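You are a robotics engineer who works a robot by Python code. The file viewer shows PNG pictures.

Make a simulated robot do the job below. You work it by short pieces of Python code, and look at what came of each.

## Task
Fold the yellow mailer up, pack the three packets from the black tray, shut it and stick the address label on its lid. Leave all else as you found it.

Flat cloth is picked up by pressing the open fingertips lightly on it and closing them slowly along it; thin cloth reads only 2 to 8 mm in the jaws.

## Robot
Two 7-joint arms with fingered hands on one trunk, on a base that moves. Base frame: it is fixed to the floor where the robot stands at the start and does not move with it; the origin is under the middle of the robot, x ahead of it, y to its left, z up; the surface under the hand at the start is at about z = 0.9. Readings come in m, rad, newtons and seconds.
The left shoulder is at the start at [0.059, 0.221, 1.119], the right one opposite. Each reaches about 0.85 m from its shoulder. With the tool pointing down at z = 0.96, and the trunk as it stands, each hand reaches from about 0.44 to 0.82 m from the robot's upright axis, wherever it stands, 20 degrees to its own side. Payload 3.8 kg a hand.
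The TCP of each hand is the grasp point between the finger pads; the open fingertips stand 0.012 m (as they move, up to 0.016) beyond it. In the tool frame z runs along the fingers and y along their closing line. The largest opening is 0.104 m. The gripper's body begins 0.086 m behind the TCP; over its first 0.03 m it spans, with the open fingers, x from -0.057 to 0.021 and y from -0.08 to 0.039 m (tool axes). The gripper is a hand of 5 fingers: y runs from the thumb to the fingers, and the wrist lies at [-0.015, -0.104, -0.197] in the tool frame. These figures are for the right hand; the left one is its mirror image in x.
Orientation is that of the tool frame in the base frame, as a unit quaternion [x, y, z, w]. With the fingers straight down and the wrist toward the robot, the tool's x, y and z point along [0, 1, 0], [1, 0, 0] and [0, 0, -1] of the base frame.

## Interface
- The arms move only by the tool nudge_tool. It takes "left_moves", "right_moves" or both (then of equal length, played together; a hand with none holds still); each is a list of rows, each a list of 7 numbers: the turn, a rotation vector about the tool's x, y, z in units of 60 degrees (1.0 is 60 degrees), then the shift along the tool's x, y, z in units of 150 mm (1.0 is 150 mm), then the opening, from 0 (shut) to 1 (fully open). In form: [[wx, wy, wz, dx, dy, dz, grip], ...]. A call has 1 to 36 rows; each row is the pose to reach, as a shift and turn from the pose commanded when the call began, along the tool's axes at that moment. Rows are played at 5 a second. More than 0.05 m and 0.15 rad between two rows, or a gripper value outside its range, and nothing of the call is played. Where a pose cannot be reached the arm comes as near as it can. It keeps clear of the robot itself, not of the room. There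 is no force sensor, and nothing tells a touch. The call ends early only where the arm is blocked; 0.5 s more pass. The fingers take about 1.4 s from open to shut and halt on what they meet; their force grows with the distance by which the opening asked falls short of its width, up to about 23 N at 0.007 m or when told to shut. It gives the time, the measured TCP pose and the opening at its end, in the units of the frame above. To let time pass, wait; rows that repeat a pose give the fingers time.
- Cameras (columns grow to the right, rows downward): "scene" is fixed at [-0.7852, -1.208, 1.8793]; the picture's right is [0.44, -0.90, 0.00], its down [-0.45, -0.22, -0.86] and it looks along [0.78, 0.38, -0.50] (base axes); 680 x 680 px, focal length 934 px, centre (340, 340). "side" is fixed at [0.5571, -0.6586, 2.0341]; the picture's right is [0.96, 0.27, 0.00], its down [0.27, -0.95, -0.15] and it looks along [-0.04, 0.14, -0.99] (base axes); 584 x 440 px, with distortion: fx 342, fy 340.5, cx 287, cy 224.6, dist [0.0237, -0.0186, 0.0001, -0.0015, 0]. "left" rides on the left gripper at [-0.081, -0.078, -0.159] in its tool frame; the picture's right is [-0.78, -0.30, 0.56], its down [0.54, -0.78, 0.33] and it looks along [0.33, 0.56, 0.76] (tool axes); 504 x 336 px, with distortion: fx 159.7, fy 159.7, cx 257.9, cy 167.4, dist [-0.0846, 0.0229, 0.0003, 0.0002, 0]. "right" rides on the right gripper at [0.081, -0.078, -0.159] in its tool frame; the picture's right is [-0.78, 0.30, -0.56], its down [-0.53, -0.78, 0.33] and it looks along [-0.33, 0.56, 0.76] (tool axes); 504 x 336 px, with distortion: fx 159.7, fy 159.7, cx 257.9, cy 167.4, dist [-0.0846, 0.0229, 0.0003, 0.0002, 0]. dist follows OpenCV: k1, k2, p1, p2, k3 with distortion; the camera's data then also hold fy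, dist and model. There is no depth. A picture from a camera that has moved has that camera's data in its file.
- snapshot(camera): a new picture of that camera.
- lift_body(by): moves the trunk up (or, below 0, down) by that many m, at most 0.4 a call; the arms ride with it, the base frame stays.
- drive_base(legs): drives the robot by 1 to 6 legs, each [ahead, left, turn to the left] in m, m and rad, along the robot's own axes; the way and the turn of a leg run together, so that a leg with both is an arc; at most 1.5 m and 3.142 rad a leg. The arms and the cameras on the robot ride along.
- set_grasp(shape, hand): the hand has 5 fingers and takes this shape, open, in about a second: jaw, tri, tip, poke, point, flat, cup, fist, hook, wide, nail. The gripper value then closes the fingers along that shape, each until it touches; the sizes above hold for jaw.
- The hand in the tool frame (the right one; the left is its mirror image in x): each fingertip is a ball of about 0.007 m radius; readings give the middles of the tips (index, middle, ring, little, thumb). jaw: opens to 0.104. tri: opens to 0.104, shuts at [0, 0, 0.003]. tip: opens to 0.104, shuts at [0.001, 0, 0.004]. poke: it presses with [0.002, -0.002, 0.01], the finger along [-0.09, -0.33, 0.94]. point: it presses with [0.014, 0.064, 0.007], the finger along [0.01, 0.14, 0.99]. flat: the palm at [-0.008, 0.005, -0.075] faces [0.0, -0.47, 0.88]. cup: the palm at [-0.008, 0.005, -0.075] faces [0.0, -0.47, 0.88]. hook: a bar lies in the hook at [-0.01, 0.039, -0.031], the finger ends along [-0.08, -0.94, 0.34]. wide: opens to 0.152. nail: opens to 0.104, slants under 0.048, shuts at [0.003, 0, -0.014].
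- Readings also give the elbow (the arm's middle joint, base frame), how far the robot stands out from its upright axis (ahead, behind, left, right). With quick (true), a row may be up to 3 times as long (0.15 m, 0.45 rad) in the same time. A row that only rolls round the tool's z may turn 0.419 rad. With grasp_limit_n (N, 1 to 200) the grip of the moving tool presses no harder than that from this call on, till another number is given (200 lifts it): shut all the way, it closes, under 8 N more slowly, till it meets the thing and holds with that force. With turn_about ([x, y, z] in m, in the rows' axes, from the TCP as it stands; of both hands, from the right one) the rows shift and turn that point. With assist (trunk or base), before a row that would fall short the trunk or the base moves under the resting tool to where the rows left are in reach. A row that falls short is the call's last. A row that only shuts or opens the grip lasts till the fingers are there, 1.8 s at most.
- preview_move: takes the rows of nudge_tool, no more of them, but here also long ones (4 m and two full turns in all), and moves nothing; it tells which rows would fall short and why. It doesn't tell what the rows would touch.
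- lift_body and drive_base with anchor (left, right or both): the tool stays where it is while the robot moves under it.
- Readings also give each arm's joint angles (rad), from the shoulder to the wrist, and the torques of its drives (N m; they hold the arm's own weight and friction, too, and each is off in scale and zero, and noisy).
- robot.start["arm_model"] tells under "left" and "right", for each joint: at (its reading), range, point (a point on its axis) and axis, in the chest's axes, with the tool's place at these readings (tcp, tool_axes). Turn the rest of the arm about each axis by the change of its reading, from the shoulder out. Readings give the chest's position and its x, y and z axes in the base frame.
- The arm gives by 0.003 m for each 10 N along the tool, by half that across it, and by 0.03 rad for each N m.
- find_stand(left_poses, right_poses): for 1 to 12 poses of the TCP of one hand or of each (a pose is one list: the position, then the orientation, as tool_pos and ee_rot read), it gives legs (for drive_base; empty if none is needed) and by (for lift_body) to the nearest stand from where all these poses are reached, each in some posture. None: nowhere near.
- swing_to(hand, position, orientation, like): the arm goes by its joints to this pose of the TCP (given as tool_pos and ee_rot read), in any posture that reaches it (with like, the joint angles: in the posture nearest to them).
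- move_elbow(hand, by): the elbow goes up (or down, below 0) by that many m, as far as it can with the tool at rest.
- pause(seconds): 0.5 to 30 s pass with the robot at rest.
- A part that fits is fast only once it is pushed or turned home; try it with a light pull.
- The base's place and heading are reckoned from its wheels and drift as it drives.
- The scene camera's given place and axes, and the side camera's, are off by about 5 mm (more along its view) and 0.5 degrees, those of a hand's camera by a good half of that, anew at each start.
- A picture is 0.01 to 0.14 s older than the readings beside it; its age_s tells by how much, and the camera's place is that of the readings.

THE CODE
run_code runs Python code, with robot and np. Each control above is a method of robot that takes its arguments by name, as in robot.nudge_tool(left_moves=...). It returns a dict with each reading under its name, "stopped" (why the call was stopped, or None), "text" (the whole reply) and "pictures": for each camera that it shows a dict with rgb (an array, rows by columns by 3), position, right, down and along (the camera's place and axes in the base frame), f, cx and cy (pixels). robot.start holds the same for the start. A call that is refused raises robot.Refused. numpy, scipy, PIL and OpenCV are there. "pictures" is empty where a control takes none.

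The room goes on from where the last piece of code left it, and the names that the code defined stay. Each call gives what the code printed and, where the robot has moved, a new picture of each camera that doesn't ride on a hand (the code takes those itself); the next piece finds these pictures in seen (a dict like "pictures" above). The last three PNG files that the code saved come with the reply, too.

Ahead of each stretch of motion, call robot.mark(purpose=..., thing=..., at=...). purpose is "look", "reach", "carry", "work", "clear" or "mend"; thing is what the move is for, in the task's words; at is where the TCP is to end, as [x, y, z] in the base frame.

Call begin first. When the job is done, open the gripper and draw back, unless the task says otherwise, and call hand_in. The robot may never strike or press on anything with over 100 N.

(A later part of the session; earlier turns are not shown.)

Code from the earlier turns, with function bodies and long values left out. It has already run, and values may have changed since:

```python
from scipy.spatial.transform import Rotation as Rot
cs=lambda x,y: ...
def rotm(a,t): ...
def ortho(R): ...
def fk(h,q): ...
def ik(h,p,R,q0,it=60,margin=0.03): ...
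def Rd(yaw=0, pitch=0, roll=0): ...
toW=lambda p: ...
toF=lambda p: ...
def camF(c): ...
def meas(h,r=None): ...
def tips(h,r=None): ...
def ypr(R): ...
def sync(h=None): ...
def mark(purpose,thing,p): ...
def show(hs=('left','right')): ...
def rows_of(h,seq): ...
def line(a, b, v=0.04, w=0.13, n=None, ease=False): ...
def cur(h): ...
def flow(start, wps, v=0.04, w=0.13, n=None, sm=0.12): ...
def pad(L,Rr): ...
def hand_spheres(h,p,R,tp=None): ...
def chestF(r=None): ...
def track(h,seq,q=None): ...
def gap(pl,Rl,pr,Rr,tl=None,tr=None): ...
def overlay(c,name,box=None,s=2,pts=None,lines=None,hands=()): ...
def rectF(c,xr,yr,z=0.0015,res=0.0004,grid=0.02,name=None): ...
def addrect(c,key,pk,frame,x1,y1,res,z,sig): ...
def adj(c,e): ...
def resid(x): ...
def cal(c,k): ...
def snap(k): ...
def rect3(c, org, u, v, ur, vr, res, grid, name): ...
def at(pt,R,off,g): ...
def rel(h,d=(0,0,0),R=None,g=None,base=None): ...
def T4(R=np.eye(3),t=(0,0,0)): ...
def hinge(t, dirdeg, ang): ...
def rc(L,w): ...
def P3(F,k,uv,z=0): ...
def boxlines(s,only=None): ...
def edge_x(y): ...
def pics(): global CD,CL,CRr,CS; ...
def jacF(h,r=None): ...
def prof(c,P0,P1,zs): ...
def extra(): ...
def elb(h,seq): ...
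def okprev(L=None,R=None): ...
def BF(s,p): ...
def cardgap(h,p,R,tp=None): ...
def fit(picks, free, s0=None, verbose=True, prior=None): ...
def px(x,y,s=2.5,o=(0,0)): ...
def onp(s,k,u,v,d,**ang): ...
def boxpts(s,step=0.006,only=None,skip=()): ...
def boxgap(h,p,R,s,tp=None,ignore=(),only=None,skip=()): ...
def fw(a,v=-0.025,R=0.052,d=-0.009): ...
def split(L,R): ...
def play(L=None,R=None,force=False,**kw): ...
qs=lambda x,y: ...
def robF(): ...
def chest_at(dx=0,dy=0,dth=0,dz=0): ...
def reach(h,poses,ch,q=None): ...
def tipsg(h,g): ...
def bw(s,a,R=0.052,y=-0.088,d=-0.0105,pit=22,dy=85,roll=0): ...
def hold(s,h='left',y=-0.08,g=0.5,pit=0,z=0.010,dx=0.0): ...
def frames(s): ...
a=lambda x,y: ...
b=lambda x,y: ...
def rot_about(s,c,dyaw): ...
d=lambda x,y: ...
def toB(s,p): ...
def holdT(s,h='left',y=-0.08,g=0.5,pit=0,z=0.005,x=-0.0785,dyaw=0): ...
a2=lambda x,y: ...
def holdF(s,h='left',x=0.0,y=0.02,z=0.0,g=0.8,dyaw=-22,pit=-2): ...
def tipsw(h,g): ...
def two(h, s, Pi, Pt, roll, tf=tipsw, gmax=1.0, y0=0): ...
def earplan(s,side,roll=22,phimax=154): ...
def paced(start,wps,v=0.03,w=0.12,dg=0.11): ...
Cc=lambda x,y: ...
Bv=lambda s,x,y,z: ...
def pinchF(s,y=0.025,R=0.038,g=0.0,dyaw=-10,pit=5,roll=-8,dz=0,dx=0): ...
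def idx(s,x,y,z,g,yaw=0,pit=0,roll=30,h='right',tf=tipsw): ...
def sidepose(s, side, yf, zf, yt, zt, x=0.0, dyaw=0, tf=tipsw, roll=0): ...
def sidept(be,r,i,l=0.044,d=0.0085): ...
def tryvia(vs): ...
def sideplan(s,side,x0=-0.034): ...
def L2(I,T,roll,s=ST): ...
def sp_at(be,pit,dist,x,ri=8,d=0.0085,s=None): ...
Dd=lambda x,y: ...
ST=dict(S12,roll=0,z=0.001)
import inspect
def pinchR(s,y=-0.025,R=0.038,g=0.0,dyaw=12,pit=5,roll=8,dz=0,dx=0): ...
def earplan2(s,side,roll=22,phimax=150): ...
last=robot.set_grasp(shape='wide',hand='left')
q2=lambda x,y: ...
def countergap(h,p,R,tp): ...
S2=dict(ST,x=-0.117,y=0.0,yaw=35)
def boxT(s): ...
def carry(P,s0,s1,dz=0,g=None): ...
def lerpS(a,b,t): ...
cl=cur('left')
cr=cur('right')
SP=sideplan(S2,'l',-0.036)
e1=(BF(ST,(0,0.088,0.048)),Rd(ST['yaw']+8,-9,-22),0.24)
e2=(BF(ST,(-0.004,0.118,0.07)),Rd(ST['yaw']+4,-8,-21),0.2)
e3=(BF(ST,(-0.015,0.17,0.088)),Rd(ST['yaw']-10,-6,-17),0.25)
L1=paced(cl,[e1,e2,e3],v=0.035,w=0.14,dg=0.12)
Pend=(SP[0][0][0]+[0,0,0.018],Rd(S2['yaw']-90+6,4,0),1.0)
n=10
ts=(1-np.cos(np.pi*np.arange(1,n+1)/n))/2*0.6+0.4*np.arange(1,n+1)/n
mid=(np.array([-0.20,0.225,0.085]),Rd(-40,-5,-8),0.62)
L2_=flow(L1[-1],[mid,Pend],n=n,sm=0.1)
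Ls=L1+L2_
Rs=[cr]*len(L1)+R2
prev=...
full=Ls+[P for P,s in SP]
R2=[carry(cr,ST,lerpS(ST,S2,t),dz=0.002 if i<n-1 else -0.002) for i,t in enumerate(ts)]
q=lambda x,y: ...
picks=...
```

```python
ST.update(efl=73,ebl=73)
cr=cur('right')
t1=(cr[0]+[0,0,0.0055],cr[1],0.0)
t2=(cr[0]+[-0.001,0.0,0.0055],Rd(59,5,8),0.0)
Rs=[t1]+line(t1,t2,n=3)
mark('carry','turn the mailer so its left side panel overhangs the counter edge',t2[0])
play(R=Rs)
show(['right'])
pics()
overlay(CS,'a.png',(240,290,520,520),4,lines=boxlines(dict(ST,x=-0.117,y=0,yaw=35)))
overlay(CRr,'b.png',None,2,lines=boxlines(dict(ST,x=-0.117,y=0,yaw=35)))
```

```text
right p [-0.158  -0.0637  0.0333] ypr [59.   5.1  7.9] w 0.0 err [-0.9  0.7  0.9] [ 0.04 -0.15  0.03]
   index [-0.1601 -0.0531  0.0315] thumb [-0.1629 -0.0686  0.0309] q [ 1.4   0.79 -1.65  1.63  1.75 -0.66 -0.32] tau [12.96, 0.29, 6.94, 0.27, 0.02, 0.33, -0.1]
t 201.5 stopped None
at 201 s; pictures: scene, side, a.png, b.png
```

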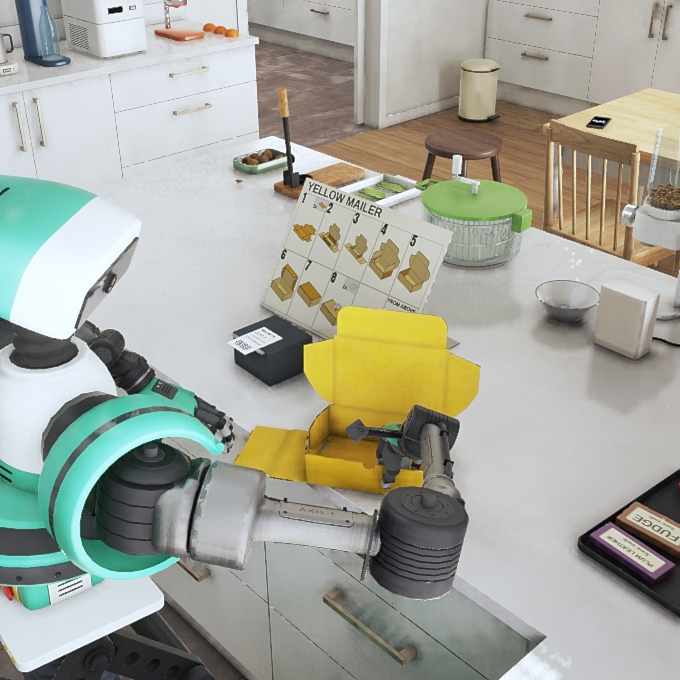

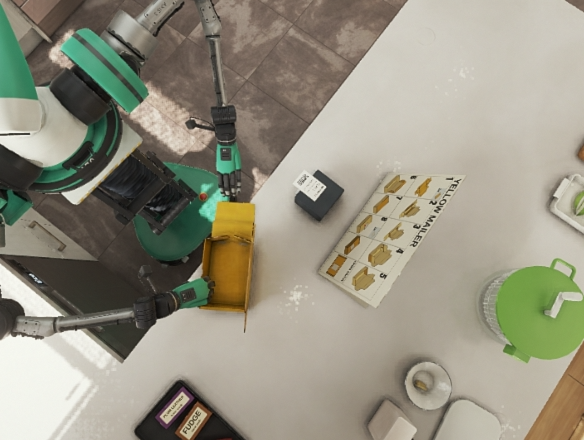

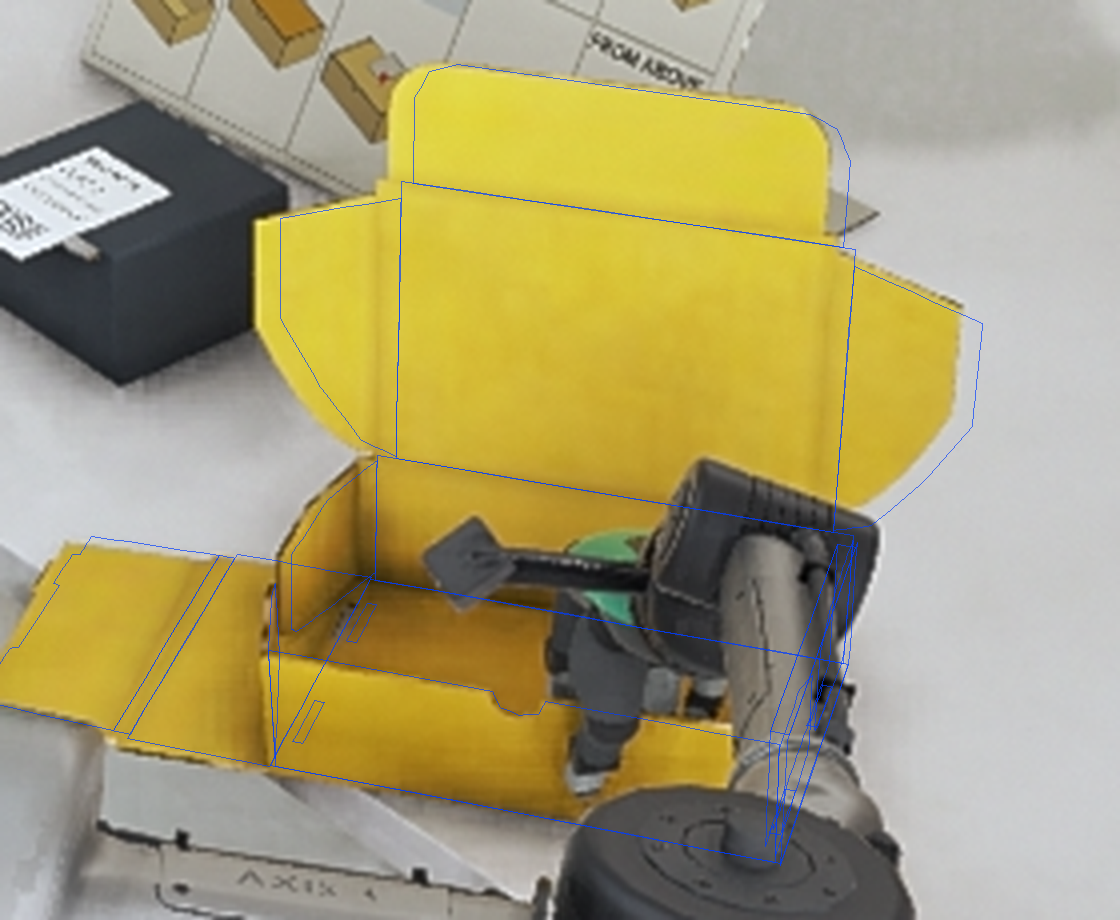

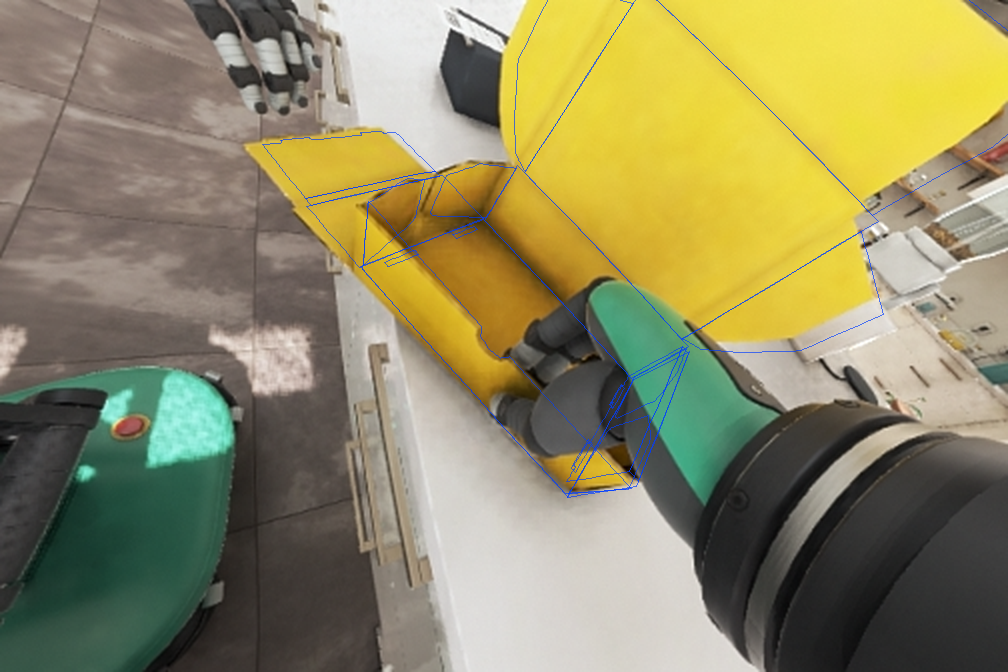

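```python
q=lambda x,y:px(x,y,4,(240,290))
picks=[(CS,'il',(0.0603,-0.0635),q(68,542)),(CS,'back',(0.064,0.1057),q(362,458)),(CS,'dr',(0.054,0.108),q(963,306)),(CS,'dl',(0.054,-0.108),q(256,222)),(CS,'front',(0.0635,-0.1057),q(262,655)),(CS,'sl',(0.0632,0.0695),q(106,745)),
 (CRr,'il',(0.0603,0.0635),b(244,145)),(CRr,'il',(0.0603,-0.0635),b(384,129)),(CRr,'base',(-0.0685,-0.108),b(569,493)),(CRr,'back',(0.064,0.1057),b(508,164)),(CRr,'front',(0.0635,-0.1057),b(359,206)),(CRr,'sl',(0.0632,0.0695),b(292,210))]
ST.update(fit(picks,['x','y','yaw','front','back'],s0=dict(ST,x=-0.117,y=0,yaw=35)))
overlay(CL,'a.png',(80,0,300,200),5,lines=boxlines(ST))
overlay(CRr,'b.png',(80,10,340,270),4,lines=boxlines(ST))
overlay(CD,'c.png',(175,160,300,340),6,lines=boxlines(ST))
SP=sideplan(ST,'l',-0.030)
cr=cur('right')
print([toB(ST,t).round(3) for t in tips('left')])
for P,s in SP:print(toB(ST,P[0]).round(3),ypr(P[1]).round(0),round(P[2],2),gap(P[0],P[1],cr[0],cr[1],tipsw('left',P[2]),tipsw('right',0)),boxgap('left',P[0],P[1],s,tipsw('left',P[2]),only=('sl','rl','il')),countergap('left',P[0],P[1],tipsw('left',P[2])))
```

```text
{'x': -0.1209, 'y': 0.0021, 'yaw': 37.4532, 'front': 86.6416, 'back': 84.5037} res [1.8 1.  1.6 1.1 0.6 3.3 0.2 1.2 0.7 1.6 1.9 1. ]
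[array([-0.04 ,  0.26 ,  0.019]), array([-0.022,  0.26 ,  0.018]), array([-0.005,  0.262,  0.02 ]), array([0.012, 0.27 , 0.042]), array([-0.044,  0.425,  0.007])]
[-0.048  0.342 -0.019] [-47.   9.   0.] 1.0 (0.2695, (16, 14)) (0.0139, 16, 'il') (0.054, 34)
[-0.044  0.328 -0.056] [-50.  14.   0.] 1.0 (0.264, (16, 15)) (0.006, 21, 'il') (0.0383, 34)
[-0.04   0.299 -0.057] [-53.  17.   0.] 1.0 (0.237, (16, 15)) (-0.0052, 34, 'il') (0.0229, 34)
[-0.04   0.291 -0.01 ] [-53.  19.   0.] 1.0 (0.2222, (16, 14)) (-0.0041, 28, 'il') (0.043, 28)
[-0.036  0.272  0.024] [-53.  22.   0.] 0.95 (0.2059, (16, 13)) (-0.0081, 15, 'il') (0.0656, 28)
[-0.03   0.243  0.057] [-53.  25.   0.] 0.86 (0.1829, (16, 12)) (-0.004, 21, 'il') (0.0864, 22)
[-0.022  0.205  0.079] [-53.  29.   0.] 0.74 (0.1544, (16, 12)) (-0.0007, 22, 'il') (0.0746, 40)
[-0.018  0.164  0.088] [-53.  33.   0.] 0.63 (0.1235, (16, 11)) (-0.0004, 22, 'il') (0.06, 40)
[-0.012  0.129  0.09 ] [-53.  35.   0.] 0.52 (0.0974, (16, 11)) (-0.0008, 22, 'il') (0.0555, 40)
[-0.008  0.103  0.082] [-53.  32.   0.] 0.41 (0.0777, (16, 12)) (-0.0008, 22, 'il') (0.053, 40)
[-0.006  0.088  0.067] [-53.  25.   0.] 0.32 (0.0649, (15, 12)) (-0.0008, 22, 'il') (0.0451, 40)
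[-0.006  0.09   0.052] [-53.  13.   0.] 0.26 (0.0608, (14, 12)) (-0.0006, 22, 'il') (0.038, 40)
[-0.006  0.096  0.043] [-53.   4.   0.] 0.17 (0.0628, (13, 12)) (-0.0005, 22, 'il') (0.033, 40)
[-0.006  0.102  0.038] [-53.   4.   0.] 0.09 (0.0721, (12, 12)) (-0.0029, 34, 'il') (0.0291, 40)
at 201 s; pictures: a.png, b.png, c.png
```

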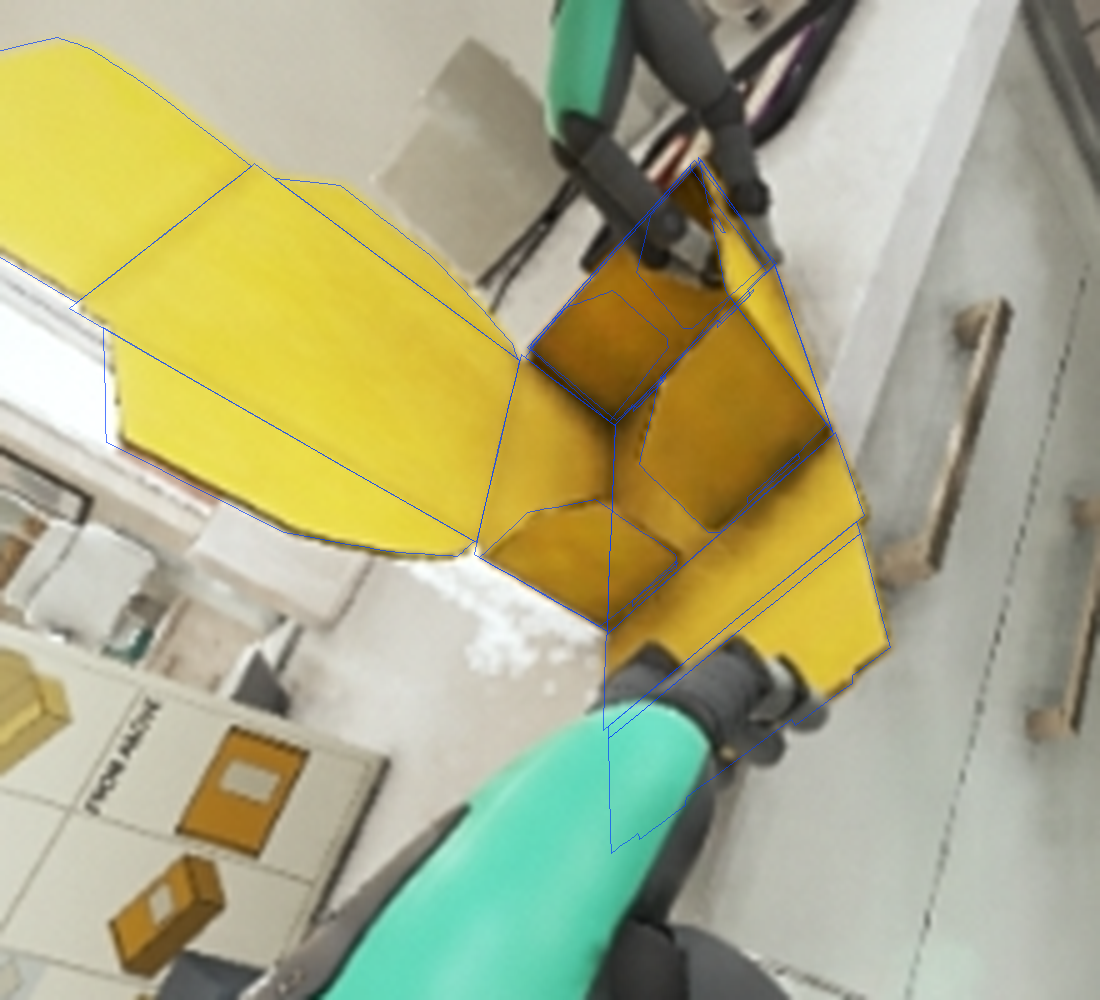

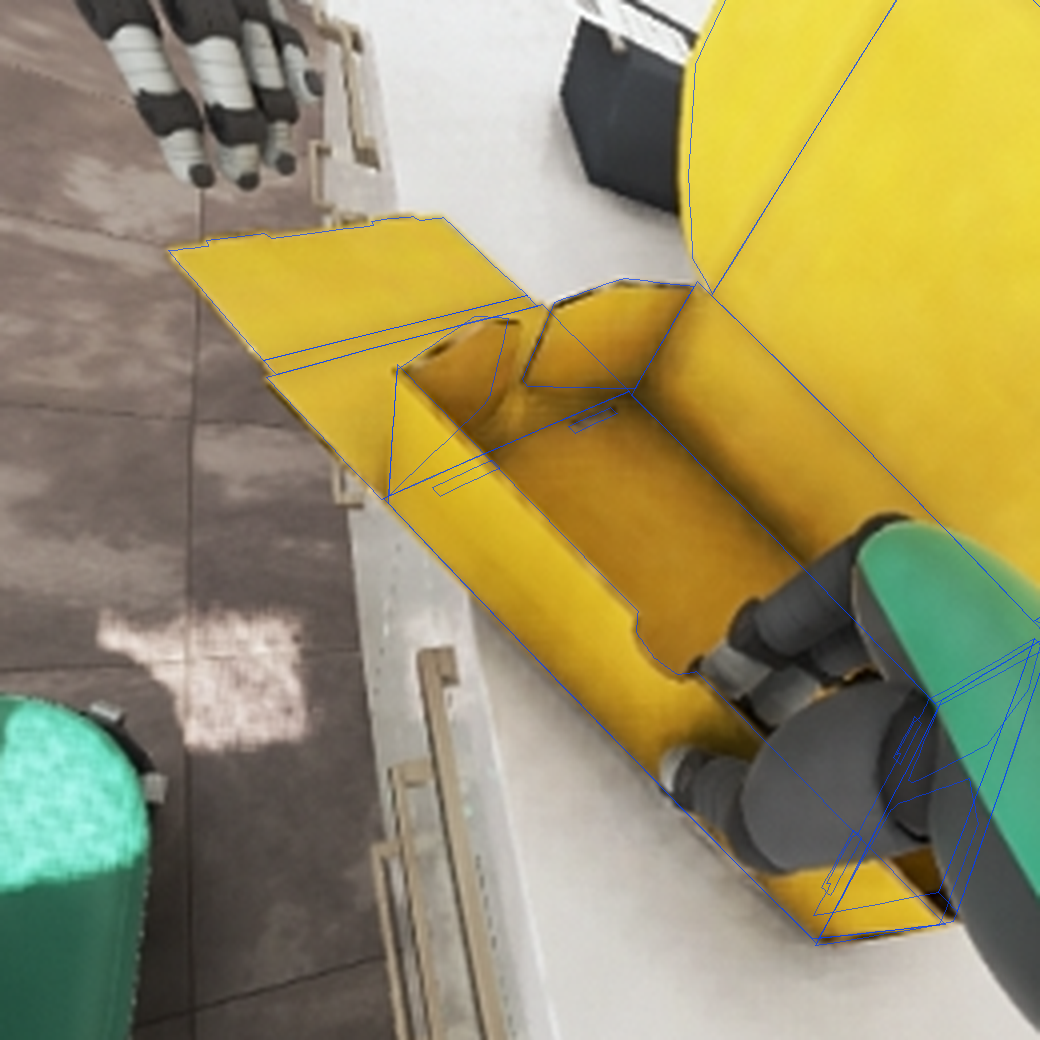

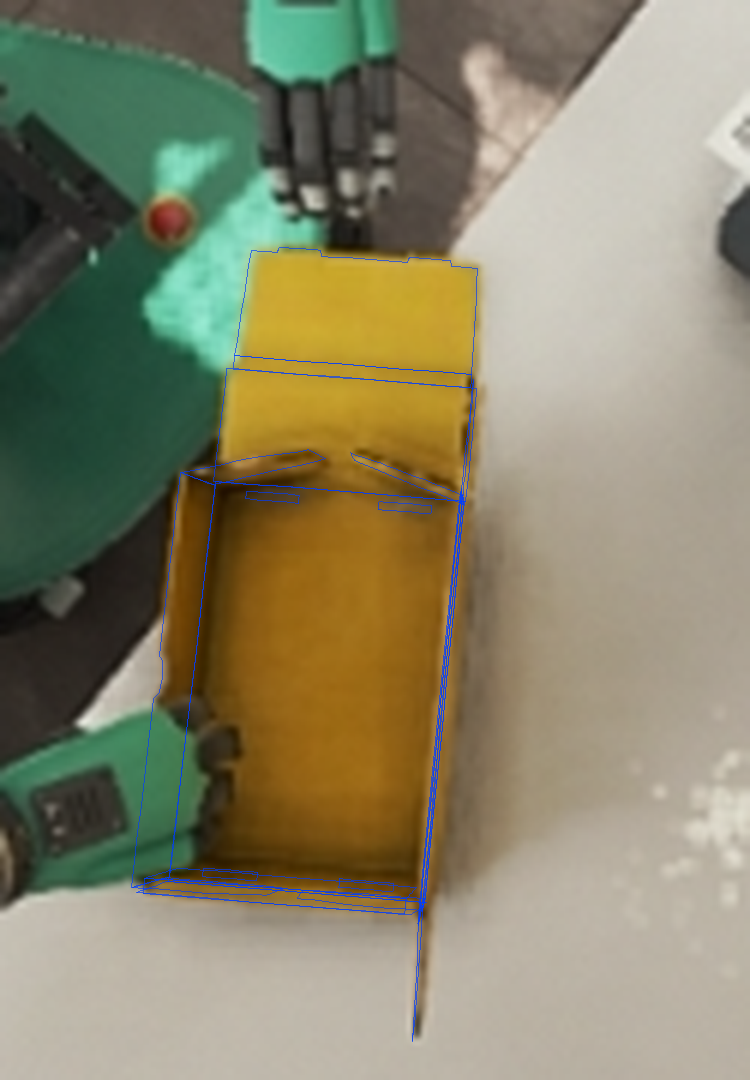

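```python
ST.update(efl=76)
cl=cur('left');cr=cur('right')
Hd=(cr[0]+[0,0,-0.009],cr[1],0.0)
Ls=paced(cl,[P for P,s in SP[:8]],v=0.03,w=0.12,dg=0.11)
Rs=[(cr[0]+[0,0,-0.005],cr[1],0.0)]+[Hd]*(len(Ls)-1)
print(len(Ls),elb('left',Ls))
mark('work','raise the left side wall of the mailer',Ls[-1][0])
play(Ls,Rs)
show(['left','right'])
pics()
S1=SP[7][1]
overlay(CS,'a.png',(240,290,520,520),4,lines=boxlines(S1))
overlay(CRr,'b.png',(120,10,340,270),4,lines=boxlines(S1))
overlay(CL,'c.png',(100,0,400,250),4,lines=boxlines(S1))
```

```text
14 ('ikerr 0.0002', 'elbow', array([-0.588,  0.509,  0.335]), 'q4', np.float64(2.14), np.float64(2.35), 'q6', np.float64(-0.09))
left p [-0.237   0.1215  0.0899] ypr [-52.6  33.4   0. ] w 0.0867 err [-2.   0.3  1.4] [-0.28 -0.27 -0.01]
   index [-0.2149  0.0834  0.1139] thumb [-0.257   0.1487  0.0622] q [-1.18  1.83  0.69  2.19  1.27  0.15  0.03] tau [8.29, 1.68, 6.01, 1.93, -0.01, 1.27, -0.1]
right p [-0.1565 -0.0645  0.0315] ypr [58.8  5.7  7.8] w 0.0 err [ 0.6 -0.1  8.1] [ 0.47 -0.49 -0.27]
   index [-0.1608 -0.0529  0.0288] thumb [-0.164  -0.069   0.0292] q [ 1.4   0.78 -1.66  1.61  1.77 -0.64 -0.34] tau [7.13, -0.64, 1.33, 0.51, -0.3, -0.89, -0.24]
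t 205.4 stopped None
at 205 s; pictures: scene, side, a.png, b.png, c.png
```

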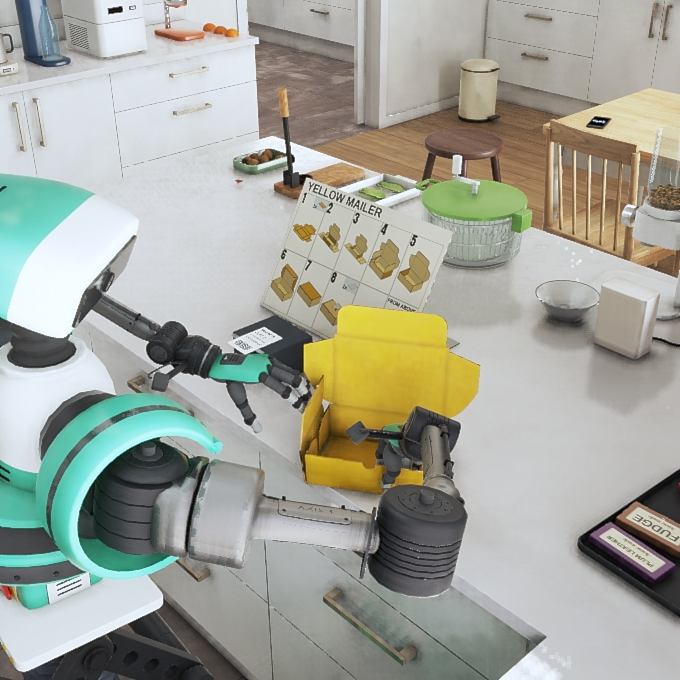

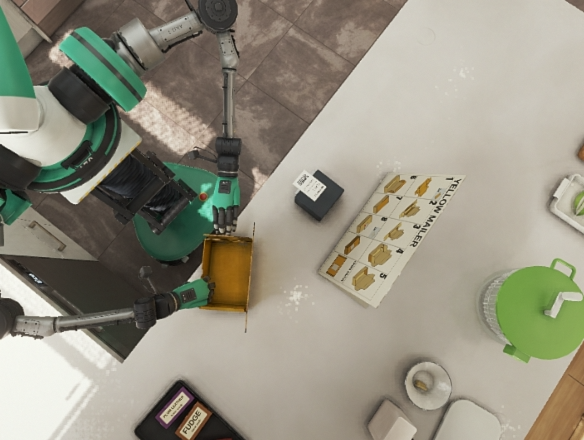

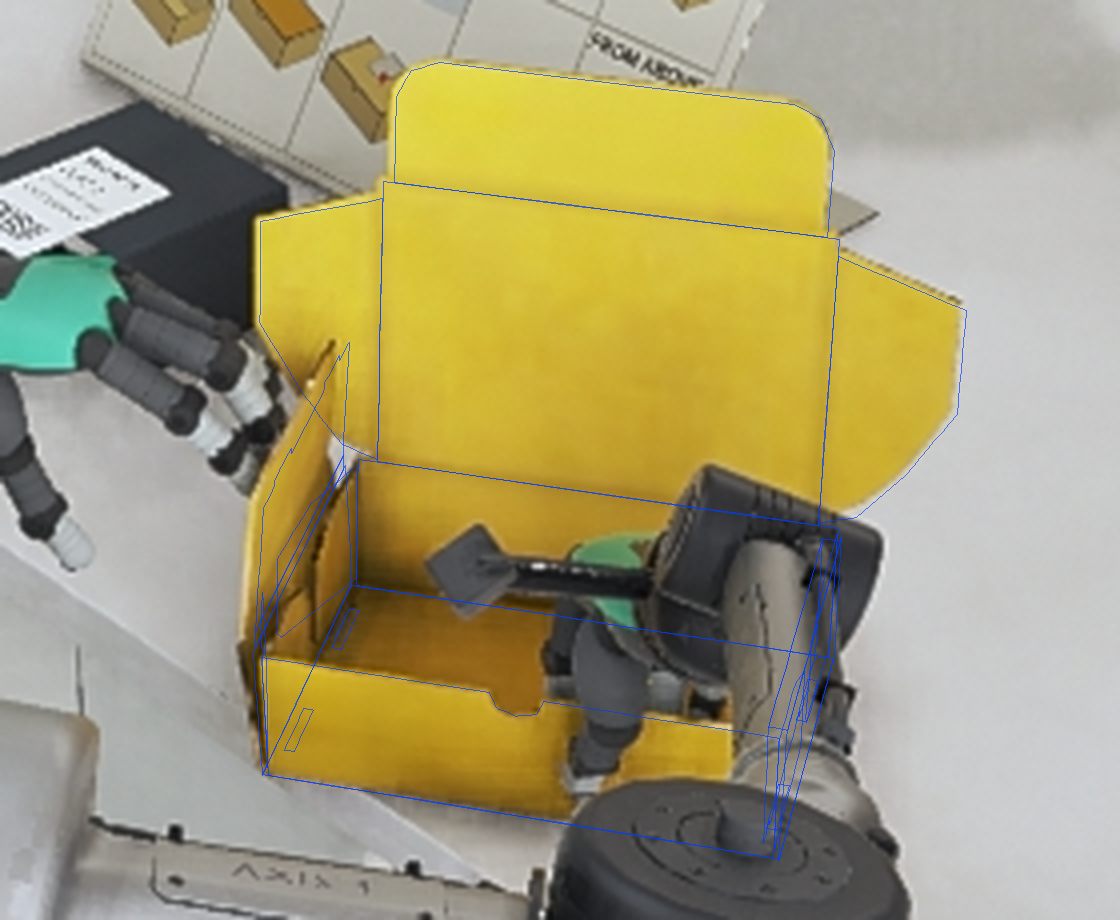

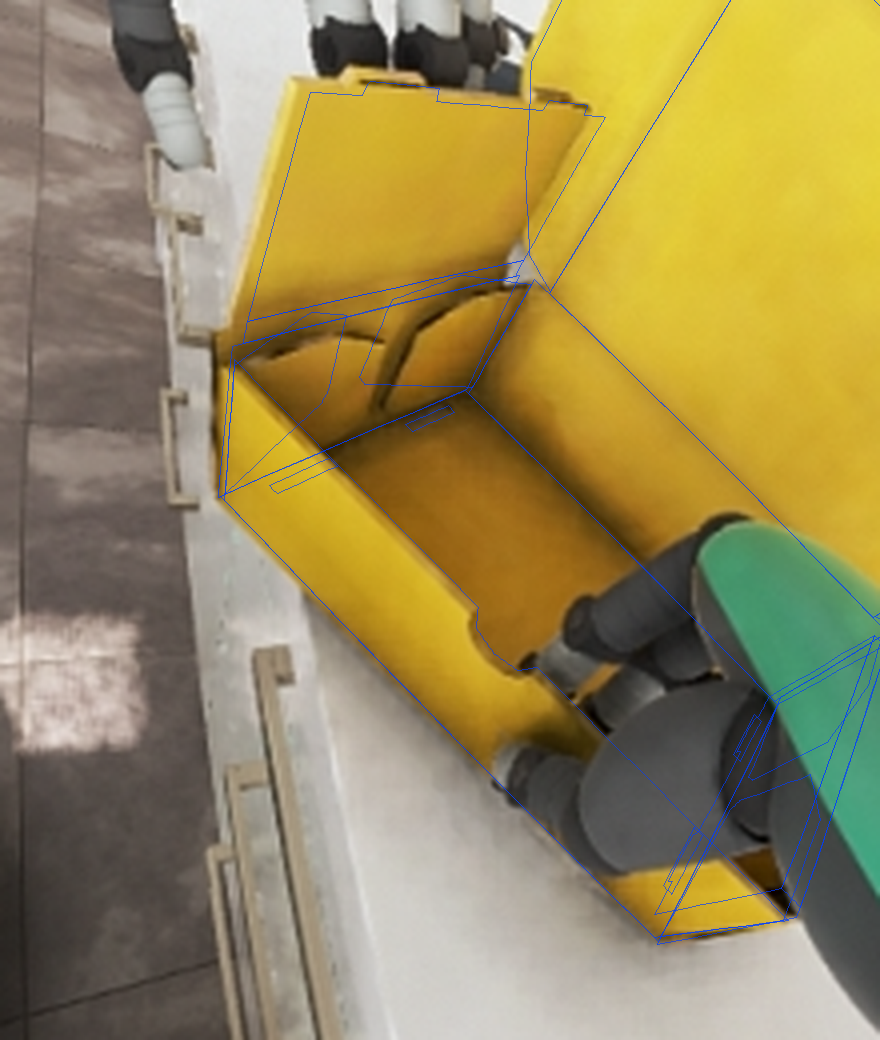

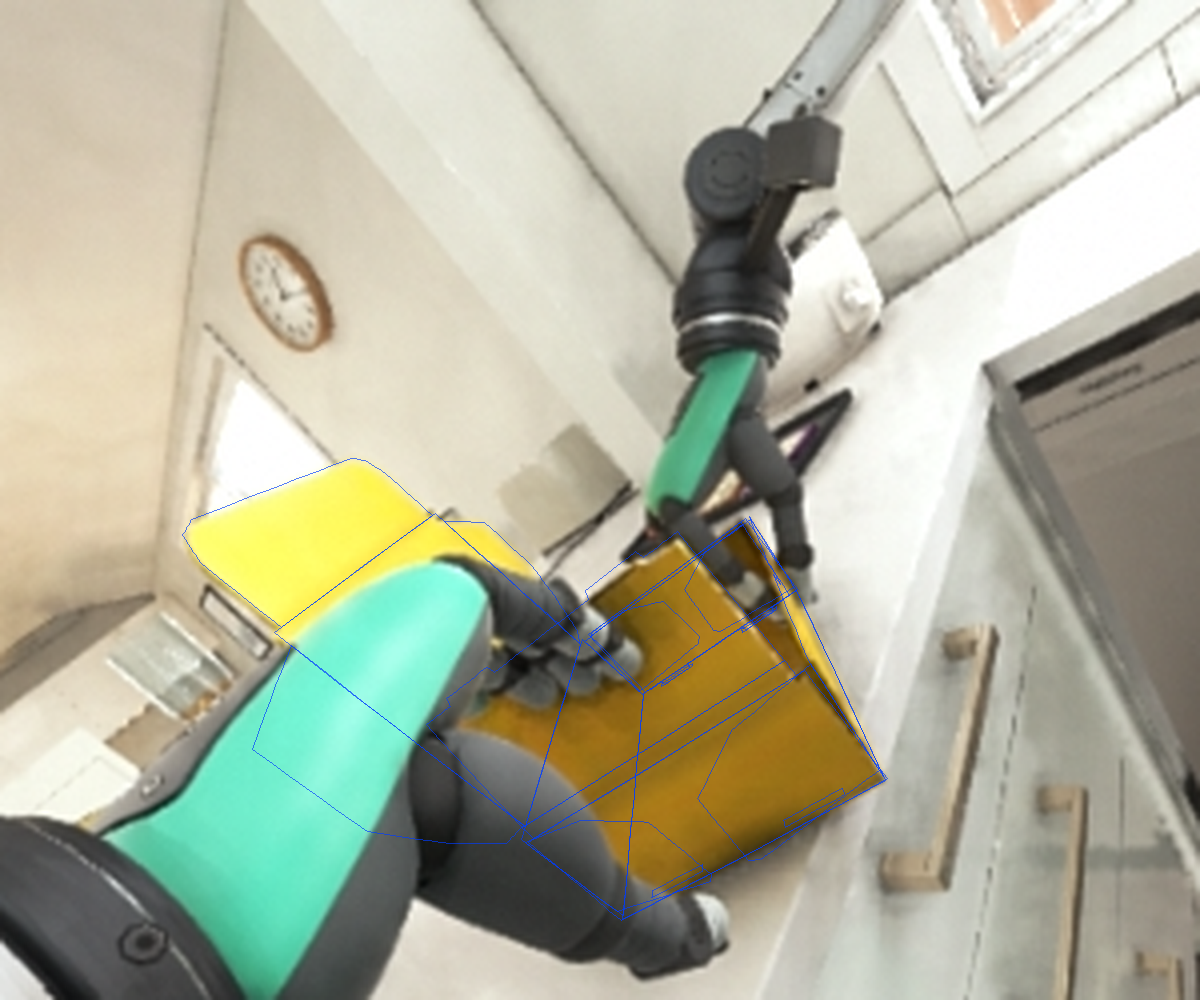

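```python
print(toF(np.array(last['left_elbow'])),last['text'].count('joints allow'))
P12=sidepose(ST,'l',*sidept(90,74,74,0.037),-0.1168,0.037,0.004)
P13=sidepose(ST,'l',*sidept(90,66,100,0.035),-0.1165,0.030,0.004)
P14=(BF(ST,(-0.006,0.105,0.034)),Rd(ST['yaw']-90,11,0),0.0)
W=[P for P,s in SP[8:12]]+[P12,P13,P14]
for P in W:
    t=[toB(ST,P[0]+P[1]@x).round(4) for x in tipsw('left',P[2])[[1,4]]]
    print(toB(ST,P[0]).round(3),ypr(P[1]).round(0),round(P[2],2),t)
Ls=paced(cur('left'),W[:-1],v=0.02,w=0.11,dg=0.09)
print(len(Ls),okprev(Ls+[P14]),elb('left',Ls))
```

```text
[-0.5373  0.4963  0.3587] 2
[-0.012  0.129  0.09 ] [-53.  35.   0.] 0.52 [array([-0.002 ,  0.0881,  0.1126]), array([-0.0124,  0.1657,  0.0602])]
[-0.008  0.103  0.082] [-53.  32.   0.] 0.41 [array([0.002 , 0.0686, 0.098 ]), array([-0.0084,  0.1352,  0.058 ])]
[-0.006  0.088  0.067] [-53.  25.   0.] 0.32 [array([0.004 , 0.058 , 0.0754]), array([-0.0064,  0.1166,  0.0501])]
[-0.006  0.09   0.052] [-53.  13.   0.] 0.26 [array([0.004 , 0.063 , 0.0537]), array([-0.0064,  0.1166,  0.043 ])]
[-0.006  0.095  0.042] [-53.   6.   0.] 0.18 [array([0.004 , 0.074 , 0.0394]), array([-0.0064,  0.1167,  0.037 ])]
[-0.006  0.101  0.037] [-53.  13.   0.] 0.12 [array([0.004 , 0.0844, 0.0353]), array([-0.0064,  0.1165,  0.03  ])]
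[-0.006  0.105  0.034] [-53.  11.   0.] 0.0 [array([0.0042, 0.0972, 0.0304]), array([-0.0062,  0.1123,  0.0295])]
left hand would fall short: row 10 (row 10: joint 2 at its end (1 is at the shoulder); short by 0.004 m and 0.052 rad; another posture of the arm reaches the last pose; with assist the robot looks for a place from which the rows are in reach)
11 False ('ikerr 0.0085', 'elbow', array([-0.512,  0.484,  0.371]), 'q4', np.float64(1.9), np.float64(2.15), 'q6', np.float64(0.01))
at 206 s; pictures: scene, side
```

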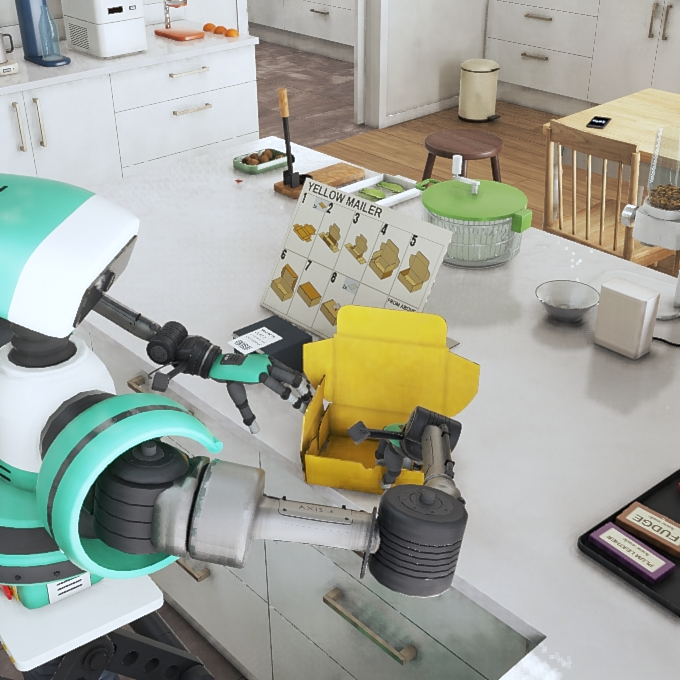

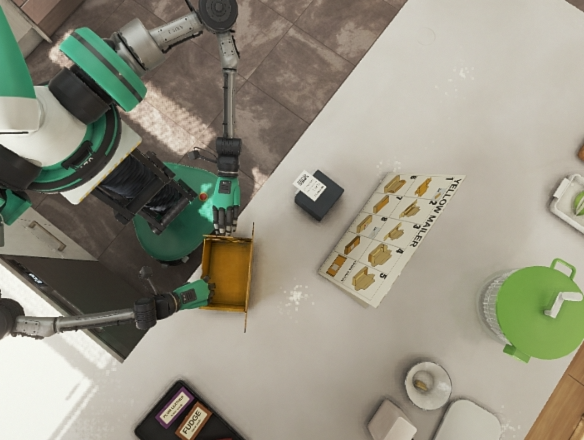

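```python
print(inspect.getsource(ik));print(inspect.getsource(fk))
am=robot.start['arm_model']['left'];print(np.round(am['axis'],3),np.round(am['point'],3),am['at'])
cp,crm=chestF();q0=np.array(last['left_joint angles'])
def selfmotion(h,q,sgn,n=40,step=0.12):
    out=[];p0,R0_,_=fk(h,q);prev=None
    for i in range(n):
        J=np.zeros((6,7));p,R,_=fk(h,q)
        for j in range(7):
            d=np.zeros(7);d[j]=1e-5;p1,R1,_=fk(h,q+d);J[:3,j]=(p1-p)/1e-5;J[3:,j]=Rot.from_matrix(R1@R.T).as_rotvec()/1e-5
        nv=np.linalg.svd(J)[2][-1]
        if prev is None:
            e0=(crm@fk(h,q)[2][3])[2];e1=(crm@fk(h,q+1e-3*nv)[2][3])[2];nv*=np.sign((e1-e0)*sgn)
        elif nv@prev<0:nv=-nv
        prev=nv;q=q+step*nv
        for k in range(3):
            p,R,_=fk(h,q);q=q+np.linalg.pinv(J)@np.r_[p0-p,Rot.from_matrix(R0_@R.T).as_rotvec()]
        out.append(q.copy())
    return out
for q in selfmotion('left',q0,-1)[::2]:print(q.round(2),(cp+crm@fk('left',q)[2][3]).round(3))
print()
for q,e,J in track('left',Ls):print(q.round(2),round(e,4),J[3].round(3))
```

```text
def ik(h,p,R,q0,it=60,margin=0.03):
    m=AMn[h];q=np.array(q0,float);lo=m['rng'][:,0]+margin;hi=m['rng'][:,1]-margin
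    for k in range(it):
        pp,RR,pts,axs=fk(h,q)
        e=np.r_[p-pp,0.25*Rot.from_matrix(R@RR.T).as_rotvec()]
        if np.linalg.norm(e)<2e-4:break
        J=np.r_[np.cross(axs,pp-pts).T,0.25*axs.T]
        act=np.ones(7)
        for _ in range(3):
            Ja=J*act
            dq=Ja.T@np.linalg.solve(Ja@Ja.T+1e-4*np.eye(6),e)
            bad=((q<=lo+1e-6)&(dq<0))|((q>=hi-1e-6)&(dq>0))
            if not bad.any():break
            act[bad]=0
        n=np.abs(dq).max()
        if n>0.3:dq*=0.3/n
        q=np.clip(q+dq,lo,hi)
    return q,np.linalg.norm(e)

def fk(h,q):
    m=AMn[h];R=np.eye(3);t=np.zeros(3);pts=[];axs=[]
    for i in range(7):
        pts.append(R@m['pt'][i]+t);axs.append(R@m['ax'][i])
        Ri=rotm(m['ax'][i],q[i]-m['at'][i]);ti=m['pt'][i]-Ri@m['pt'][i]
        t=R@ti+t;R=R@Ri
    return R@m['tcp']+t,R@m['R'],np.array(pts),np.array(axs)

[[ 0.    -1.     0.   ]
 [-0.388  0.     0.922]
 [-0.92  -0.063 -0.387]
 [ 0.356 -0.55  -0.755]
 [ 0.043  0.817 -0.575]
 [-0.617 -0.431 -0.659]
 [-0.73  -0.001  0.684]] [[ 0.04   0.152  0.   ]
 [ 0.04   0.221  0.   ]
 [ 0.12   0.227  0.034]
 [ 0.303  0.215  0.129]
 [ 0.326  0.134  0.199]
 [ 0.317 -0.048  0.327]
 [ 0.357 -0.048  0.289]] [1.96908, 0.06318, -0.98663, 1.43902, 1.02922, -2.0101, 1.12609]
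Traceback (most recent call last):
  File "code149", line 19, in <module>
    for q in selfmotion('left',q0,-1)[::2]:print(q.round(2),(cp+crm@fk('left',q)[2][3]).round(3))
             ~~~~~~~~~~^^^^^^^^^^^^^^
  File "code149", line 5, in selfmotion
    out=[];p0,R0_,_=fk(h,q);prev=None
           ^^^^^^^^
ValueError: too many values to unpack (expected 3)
at 206 s; pictures: none, as the robot has not moved
```

```python
def selfmotion(h,q,sgn,n=40,step=0.12):
    out=[];p0,R0_=fk(h,q)[:2];prev=None
    for i in range(n):
        pp,RR,pts,axs=fk(h,q);J=np.r_[np.cross(axs,pp-pts).T,axs.T]
        nv=np.linalg.svd(J)[2][-1]
        if prev is None:
            e0=(crm@fk(h,q)[2][3])[2];e1=(crm@fk(h,q+1e-3*nv)[2][3])[2];nv*=np.sign((e1-e0)*sgn)
        elif nv@prev<0:nv=-nv
        prev=nv;q=q+step*nv
        for k in range(3):
            p,R=fk(h,q)[:2];q=q+np.linalg.pinv(J)@np.r_[p0-p,Rot.from_matrix(R0_@R.T).as_rotvec()]
        out.append(q.copy())
    return out
for q in selfmotion('left',q0,-1,60)[::3]:print(q.round(2),(cp+crm@fk('left',q)[2][3]).round(3))
print()
for q in selfmotion('left',q0,1,30)[::3]:print(q.round(2),(cp+crm@fk('left',q)[2][3]).round(3))
print()
for q,e,J in track('left',Ls):print(q.round(2),round(e,4),J[3].round(3))
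```

```text
[-1.24  1.82  0.76  2.19  1.21  0.13  0.08] [-0.544  0.497  0.353]
[-1.4   1.78  0.93  2.19  1.01  0.09  0.25] [-0.55   0.499  0.341]
[-1.53  1.77  1.07  2.19  0.78  0.07  0.46] [-0.554  0.5    0.334]
[-1.62  1.76  1.17  2.19  0.54  0.06  0.69] [-0.557  0.501  0.329]
[-1.71  1.75  1.26  2.19  0.3   0.05  0.92] [-0.559  0.501  0.325]
[-1.78  1.75  1.34  2.19  0.05  0.05  1.16] [-0.561  0.501  0.321]
[-1.86  1.75  1.42  2.19 -0.19  0.05  1.4 ] [-0.563  0.501  0.318]
[-1.95  1.74  1.51  2.19 -0.43  0.06  1.63] [-0.565  0.501  0.314]
[-2.05  1.74  1.62  2.19 -0.67  0.07  1.86] [-0.567  0.502  0.31 ]
[-2.18  1.75  1.76  2.19 -0.89  0.08  2.07] [-0.57   0.501  0.304]
[-2.36  1.76  1.94  2.19 -1.08  0.1   2.24] [-0.574  0.501  0.296]
[-2.56  1.78  2.16  2.19 -1.24  0.14  2.37] [-0.579  0.5    0.285]
[-2.77  1.82  2.39  2.19 -1.36  0.2   2.46] [-0.587  0.497  0.269]
[-2.98  1.9   2.63  2.19 -1.48  0.29  2.52] [-0.598  0.491  0.245]
[-3.14  2.05  2.84  2.19 -1.59  0.43  2.53] [-0.615  0.475  0.206]
[-3.23  2.26  3.    2.19 -1.69  0.63  2.51] [-0.632  0.442  0.157]
[-3.25  2.5   3.12  2.19 -1.79  0.84  2.45] [-0.644  0.394  0.112]
[-3.24  2.74  3.21  2.19 -1.89  1.06  2.38] [-0.648  0.334  0.078]
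[-3.22  2.99  3.3   2.19 -2.    1.26  2.29] [-0.642  0.269  0.059]
[-3.17  3.22  3.4   2.19 -2.12  1.46  2.19] [-0.629  0.203  0.055]

[-1.12  1.85  0.62  2.19  1.32  0.18 -0.01] [-0.537  0.494  0.365]
[-0.94  1.96  0.4   2.19  1.47  0.28 -0.09] [-0.52   0.485  0.392]
[-0.82  2.14  0.22  2.19  1.6   0.45 -0.11] [-0.494  0.462  0.432]
[-0.76  2.37  0.08  2.19  1.71  0.66 -0.08] [-0.464  0.421  0.472]
[-0.75  2.61 -0.02  2.19  1.81  0.88 -0.02] [-0.436  0.367  0.502]
[-0.77  2.85 -0.11  2.19  1.91  1.09  0.06] [-0.413  0.305  0.518]
[-0.81  3.1  -0.2   2.19  2.02  1.3   0.15] [-0.397  0.238  0.517]
[-0.87  3.33 -0.3   2.19  2.14  1.49  0.25] [-0.39   0.174  0.501]
[-0.96  3.54 -0.42  2.19  2.27  1.65  0.38] [-0.392  0.116  0.473]
[-1.07  3.73 -0.56  2.19  2.42  1.79  0.52] [-0.4    0.069  0.436]

[-1.15  1.95  0.65  2.15  1.53  0.22 -0.16] 0.0 [-0.512  0.484  0.371]
[-1.15  2.04  0.64  2.11  1.62  0.29 -0.2 ] 0.0 [-0.491  0.472  0.38 ]
[-1.15  2.11  0.64  2.08  1.71  0.3  -0.24] 0.0 [-0.474  0.46   0.386]
[-1.15  2.18  0.64  2.04  1.79  0.3  -0.27] 0.0 [-0.458  0.448  0.392]
[-1.13  2.25  0.63  2.02  1.91  0.26 -0.33] 0.0 [-0.445  0.435  0.401]
[-1.11  2.33  0.61  1.99  2.03  0.23 -0.37] 0.0 [-0.431  0.419  0.412]
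[-1.04  2.43  0.55  1.97  2.16  0.18 -0.39] 0.0 [-0.42   0.397  0.434]
[-0.99  2.54  0.5   1.94  2.25  0.13 -0.38] 0.0 [-0.41   0.373  0.453]
[-0.98  2.57  0.51  1.92  2.55  0.07 -0.65] 0.0002 [-0.407  0.366  0.456]
[-0.99  2.57  0.51  1.9   2.86  0.01 -0.97] 0.0085 [-0.406  0.366  0.454]
[-1.08  2.43  0.59  1.94  2.79  0.09 -1.03] 0.0001 [-0.416  0.397  0.425]
at 206 s; pictures: none, as the robot has not moved
```

```python
def rollplan(ro,pend=-5):
    W=[]
    for k,(r,i,pit,dist,x) in enumerate(((18,16,34,0.094,-0.002),(33,30,31,0.078,0.002))):
        yf,zf=sidept(90,r,i);W.append(sidepose(ST,'l',yf,zf,yf-dist*np.cos(np.radians(pit)),zf-dist*np.sin(np.radians(pit)),x,0,roll=ro*(k+1)/3))
    for r,i,l,yt,zt in((48,45,0.044,-0.1168,0.05),(62,60,0.04,-0.1168,0.043),(74,74,0.037,-0.1168,0.036),(66,100,0.035,-0.1165,0.030)):
        W.append(sidepose(ST,'l',*sidept(90,r,i,l),yt,zt,0.004,0,roll=ro))
    W.append((BF(ST,(-0.006,0.105,0.034)),Rd(ST['yaw']-90,11,ro),0.0))
    W.append((BF(ST,(-0.006,0.1045,0.027)),Rd(ST['yaw']-90,pend,ro),0.0))
    return W
for ro in(-14,-8,8,14):
    W=rollplan(ro);Ls=paced(cur('left'),W,v=0.02,w=0.11,dg=0.09)
    t=track('left',Ls)
    print(ro,len(Ls),okprev(Ls));print('   ',[tuple(x[0][[1,4,5]].round(2).tolist()) for x in t[1::2]])
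```

```text
-14 15 True
    [(2.04, 1.48, 0.29), (2.19, 1.47, 0.31), (2.39, 1.31, 0.32), (2.57, 0.91, 0.28), (2.41, 0.3, 0.19), (2.44, 0.3, 0.21), (2.57, -0.24, 0.31)]
-8 15 True
    [(2.04, 1.54, 0.29), (2.19, 1.6, 0.3), (2.32, 1.5, 0.21), (2.57, 1.23, 0.19), (2.39, 0.24, 0.07), (2.43, 0.25, 0.08), (2.57, -0.58, 0.21)]
left hand would fall short: row 9, 13, 14, 15 (row 9: joint 2, 5 at its end (1 is at the shoulder); short by 0.008 m and 0.087 rad; another posture of the arm reaches the last pose; with assist the robot looks for a place from which the rows are in reach)
8 15 False
    [(2.04, 1.7, 0.3), (2.19, 1.97, 0.33), (2.4, 2.3, 0.35), (2.57, 2.8, 0.25), (2.52, 2.82, 0.26), (2.56, 2.86, 0.25), (2.57, 2.86, 0.11)]
left hand would fall short: row 9, 13, 14, 15 (row 9: joint 2, 5 at its end (1 is at the shoulder); short by 0.012 m and 0.122 rad; another posture of the arm reaches the last pose; with assist the robot looks for a place from which the rows are in reach)
14 15 False
    [(2.04, 1.76, 0.3), (2.2, 2.07, 0.36), (2.44, 2.43, 0.44), (2.57, 2.86, 0.36), (2.57, 2.86, 0.39), (2.57, 2.86, 0.37), (2.57, 2.86, 0.24)]
at 206 s; pictures: scene, side
```

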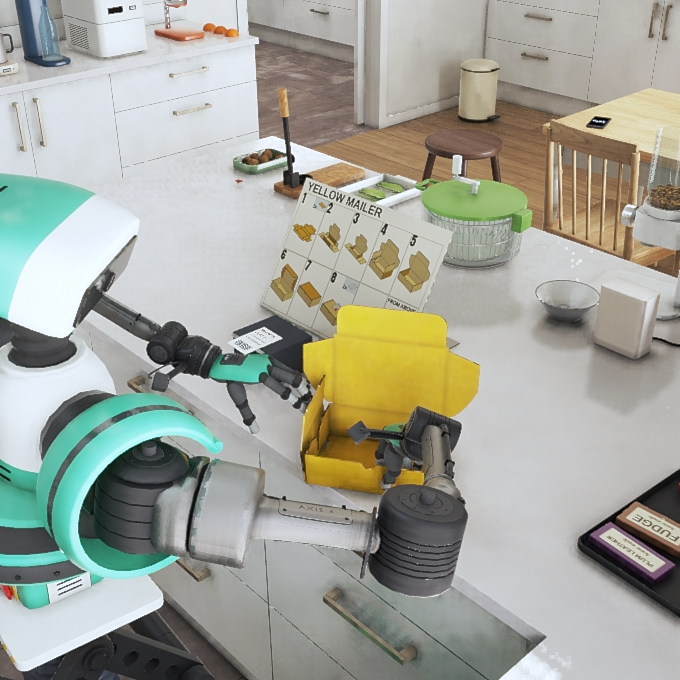

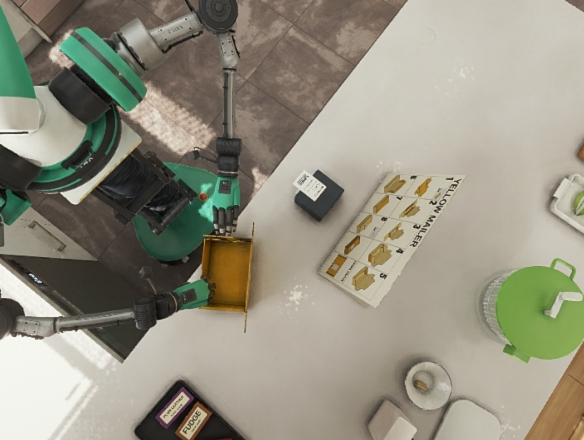

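```python
def rollplan(ro,pend=-5,x0=-0.003):
    W=[];S=[]
    for k,(r,i,pit,dist,x) in enumerate(((18,16,34,0.094,-0.005),(33,30,31,0.078,x0))):
        yf,zf=sidept(90,r,i);W.append(sidepose(ST,'l',yf,zf,yf-dist*np.cos(np.radians(pit)),zf-dist*np.sin(np.radians(pit)),x,0,roll=ro*(k+1)/3));S.append((r,i))
    for r,i,l,yt,zt in((48,45,0.044,-0.1168,0.05),(62,60,0.04,-0.1168,0.043),(74,74,0.037,-0.1168,0.036),(66,100,0.035,-0.1165,0.030)):
        W.append(sidepose(ST,'l',*sidept(90,r,i,l),yt,zt,x0,0,roll=ro));S.append((r,i))
    W.append((BF(ST,(x0-0.0095,0.105,0.036)),Rd(ST['yaw']-90,11,ro),0.0));S.append((62,118))
    W.append((BF(ST,(x0-0.0095,0.1045,0.0285)),Rd(ST['yaw']-90,pend,ro),0.0));S.append((90,90))
    return W,S
W,S=rollplan(-11)
for P,(r,i) in zip(W,S):
    s=dict(ST,sl=90,rl=r,il=i,efl=90,ebl=90);tp=tipsw('left',P[2])
    print([toB(ST,P[0]+P[1]@x).round(4) for x in tp[[1,4]]],boxgap('left',P[0],P[1],s,tp,only=('lid','dl','back','front','tuck')),boxgap('left',P[0],P[1],s,tp,only=('rl','il','sl')),gap(P[0],P[1],*meas('right'),tp))
Ls=paced(cur('left'),W[:6],v=0.02,w=0.11,dg=0.09)
print(len(Ls),okprev(Ls+line(W[5],W[6],n=1)+line(W[6],W[7],n=3)))
```

```text
[array([-0.005 ,  0.0881,  0.1126]), array([-0.0187,  0.1657,  0.061 ])] (0.04, 9, 'dl') (-0.001, 22, 'il') (0.0975, (16, 11))
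[array([-0.003 ,  0.0686,  0.098 ]), array([-0.0184,  0.1352,  0.0597])] (0.0315, 9, 'dl') (-0.0005, 22, 'il') (0.0771, (16, 12))
[array([-0.003 ,  0.058 ,  0.0754]), array([-0.018 ,  0.1166,  0.0525])] (0.024, 9, 'dl') (-0.0005, 22, 'il') (0.0645, (15, 12))
[array([-0.003 ,  0.063 ,  0.0537]), array([-0.0152,  0.1166,  0.0452])] (0.0208, 9, 'lid') (-0.001, 40, 'sl') (0.0609, (14, 12))
[array([-0.003 ,  0.074 ,  0.0394]), array([-0.0139,  0.1167,  0.0381])] (0.0186, 6, 'dl') (-0.0007, 40, 'sl') (0.0645, (13, 12))
[array([-0.003 ,  0.0844,  0.0353]), array([-0.0142,  0.1165,  0.0321])] (0.0186, 6, 'dl') (-0.005, 34, 'il') (0.0768, (13, 12))
[array([-0.0032,  0.0972,  0.0305]), array([-0.0135,  0.1123,  0.0316])] (0.018, 6, 'dl') (-0.0051, 16, 'il') (0.0856, (13, 13))
[array([-0.0036,  0.098 ,  0.0211]), array([-0.0131,  0.1127,  0.0263])] (0.0164, 1, 'dl') (-0.0061, 16, 'il') (0.0724, (12, 13))
10 True
at 206 s; pictures: scene, side
```

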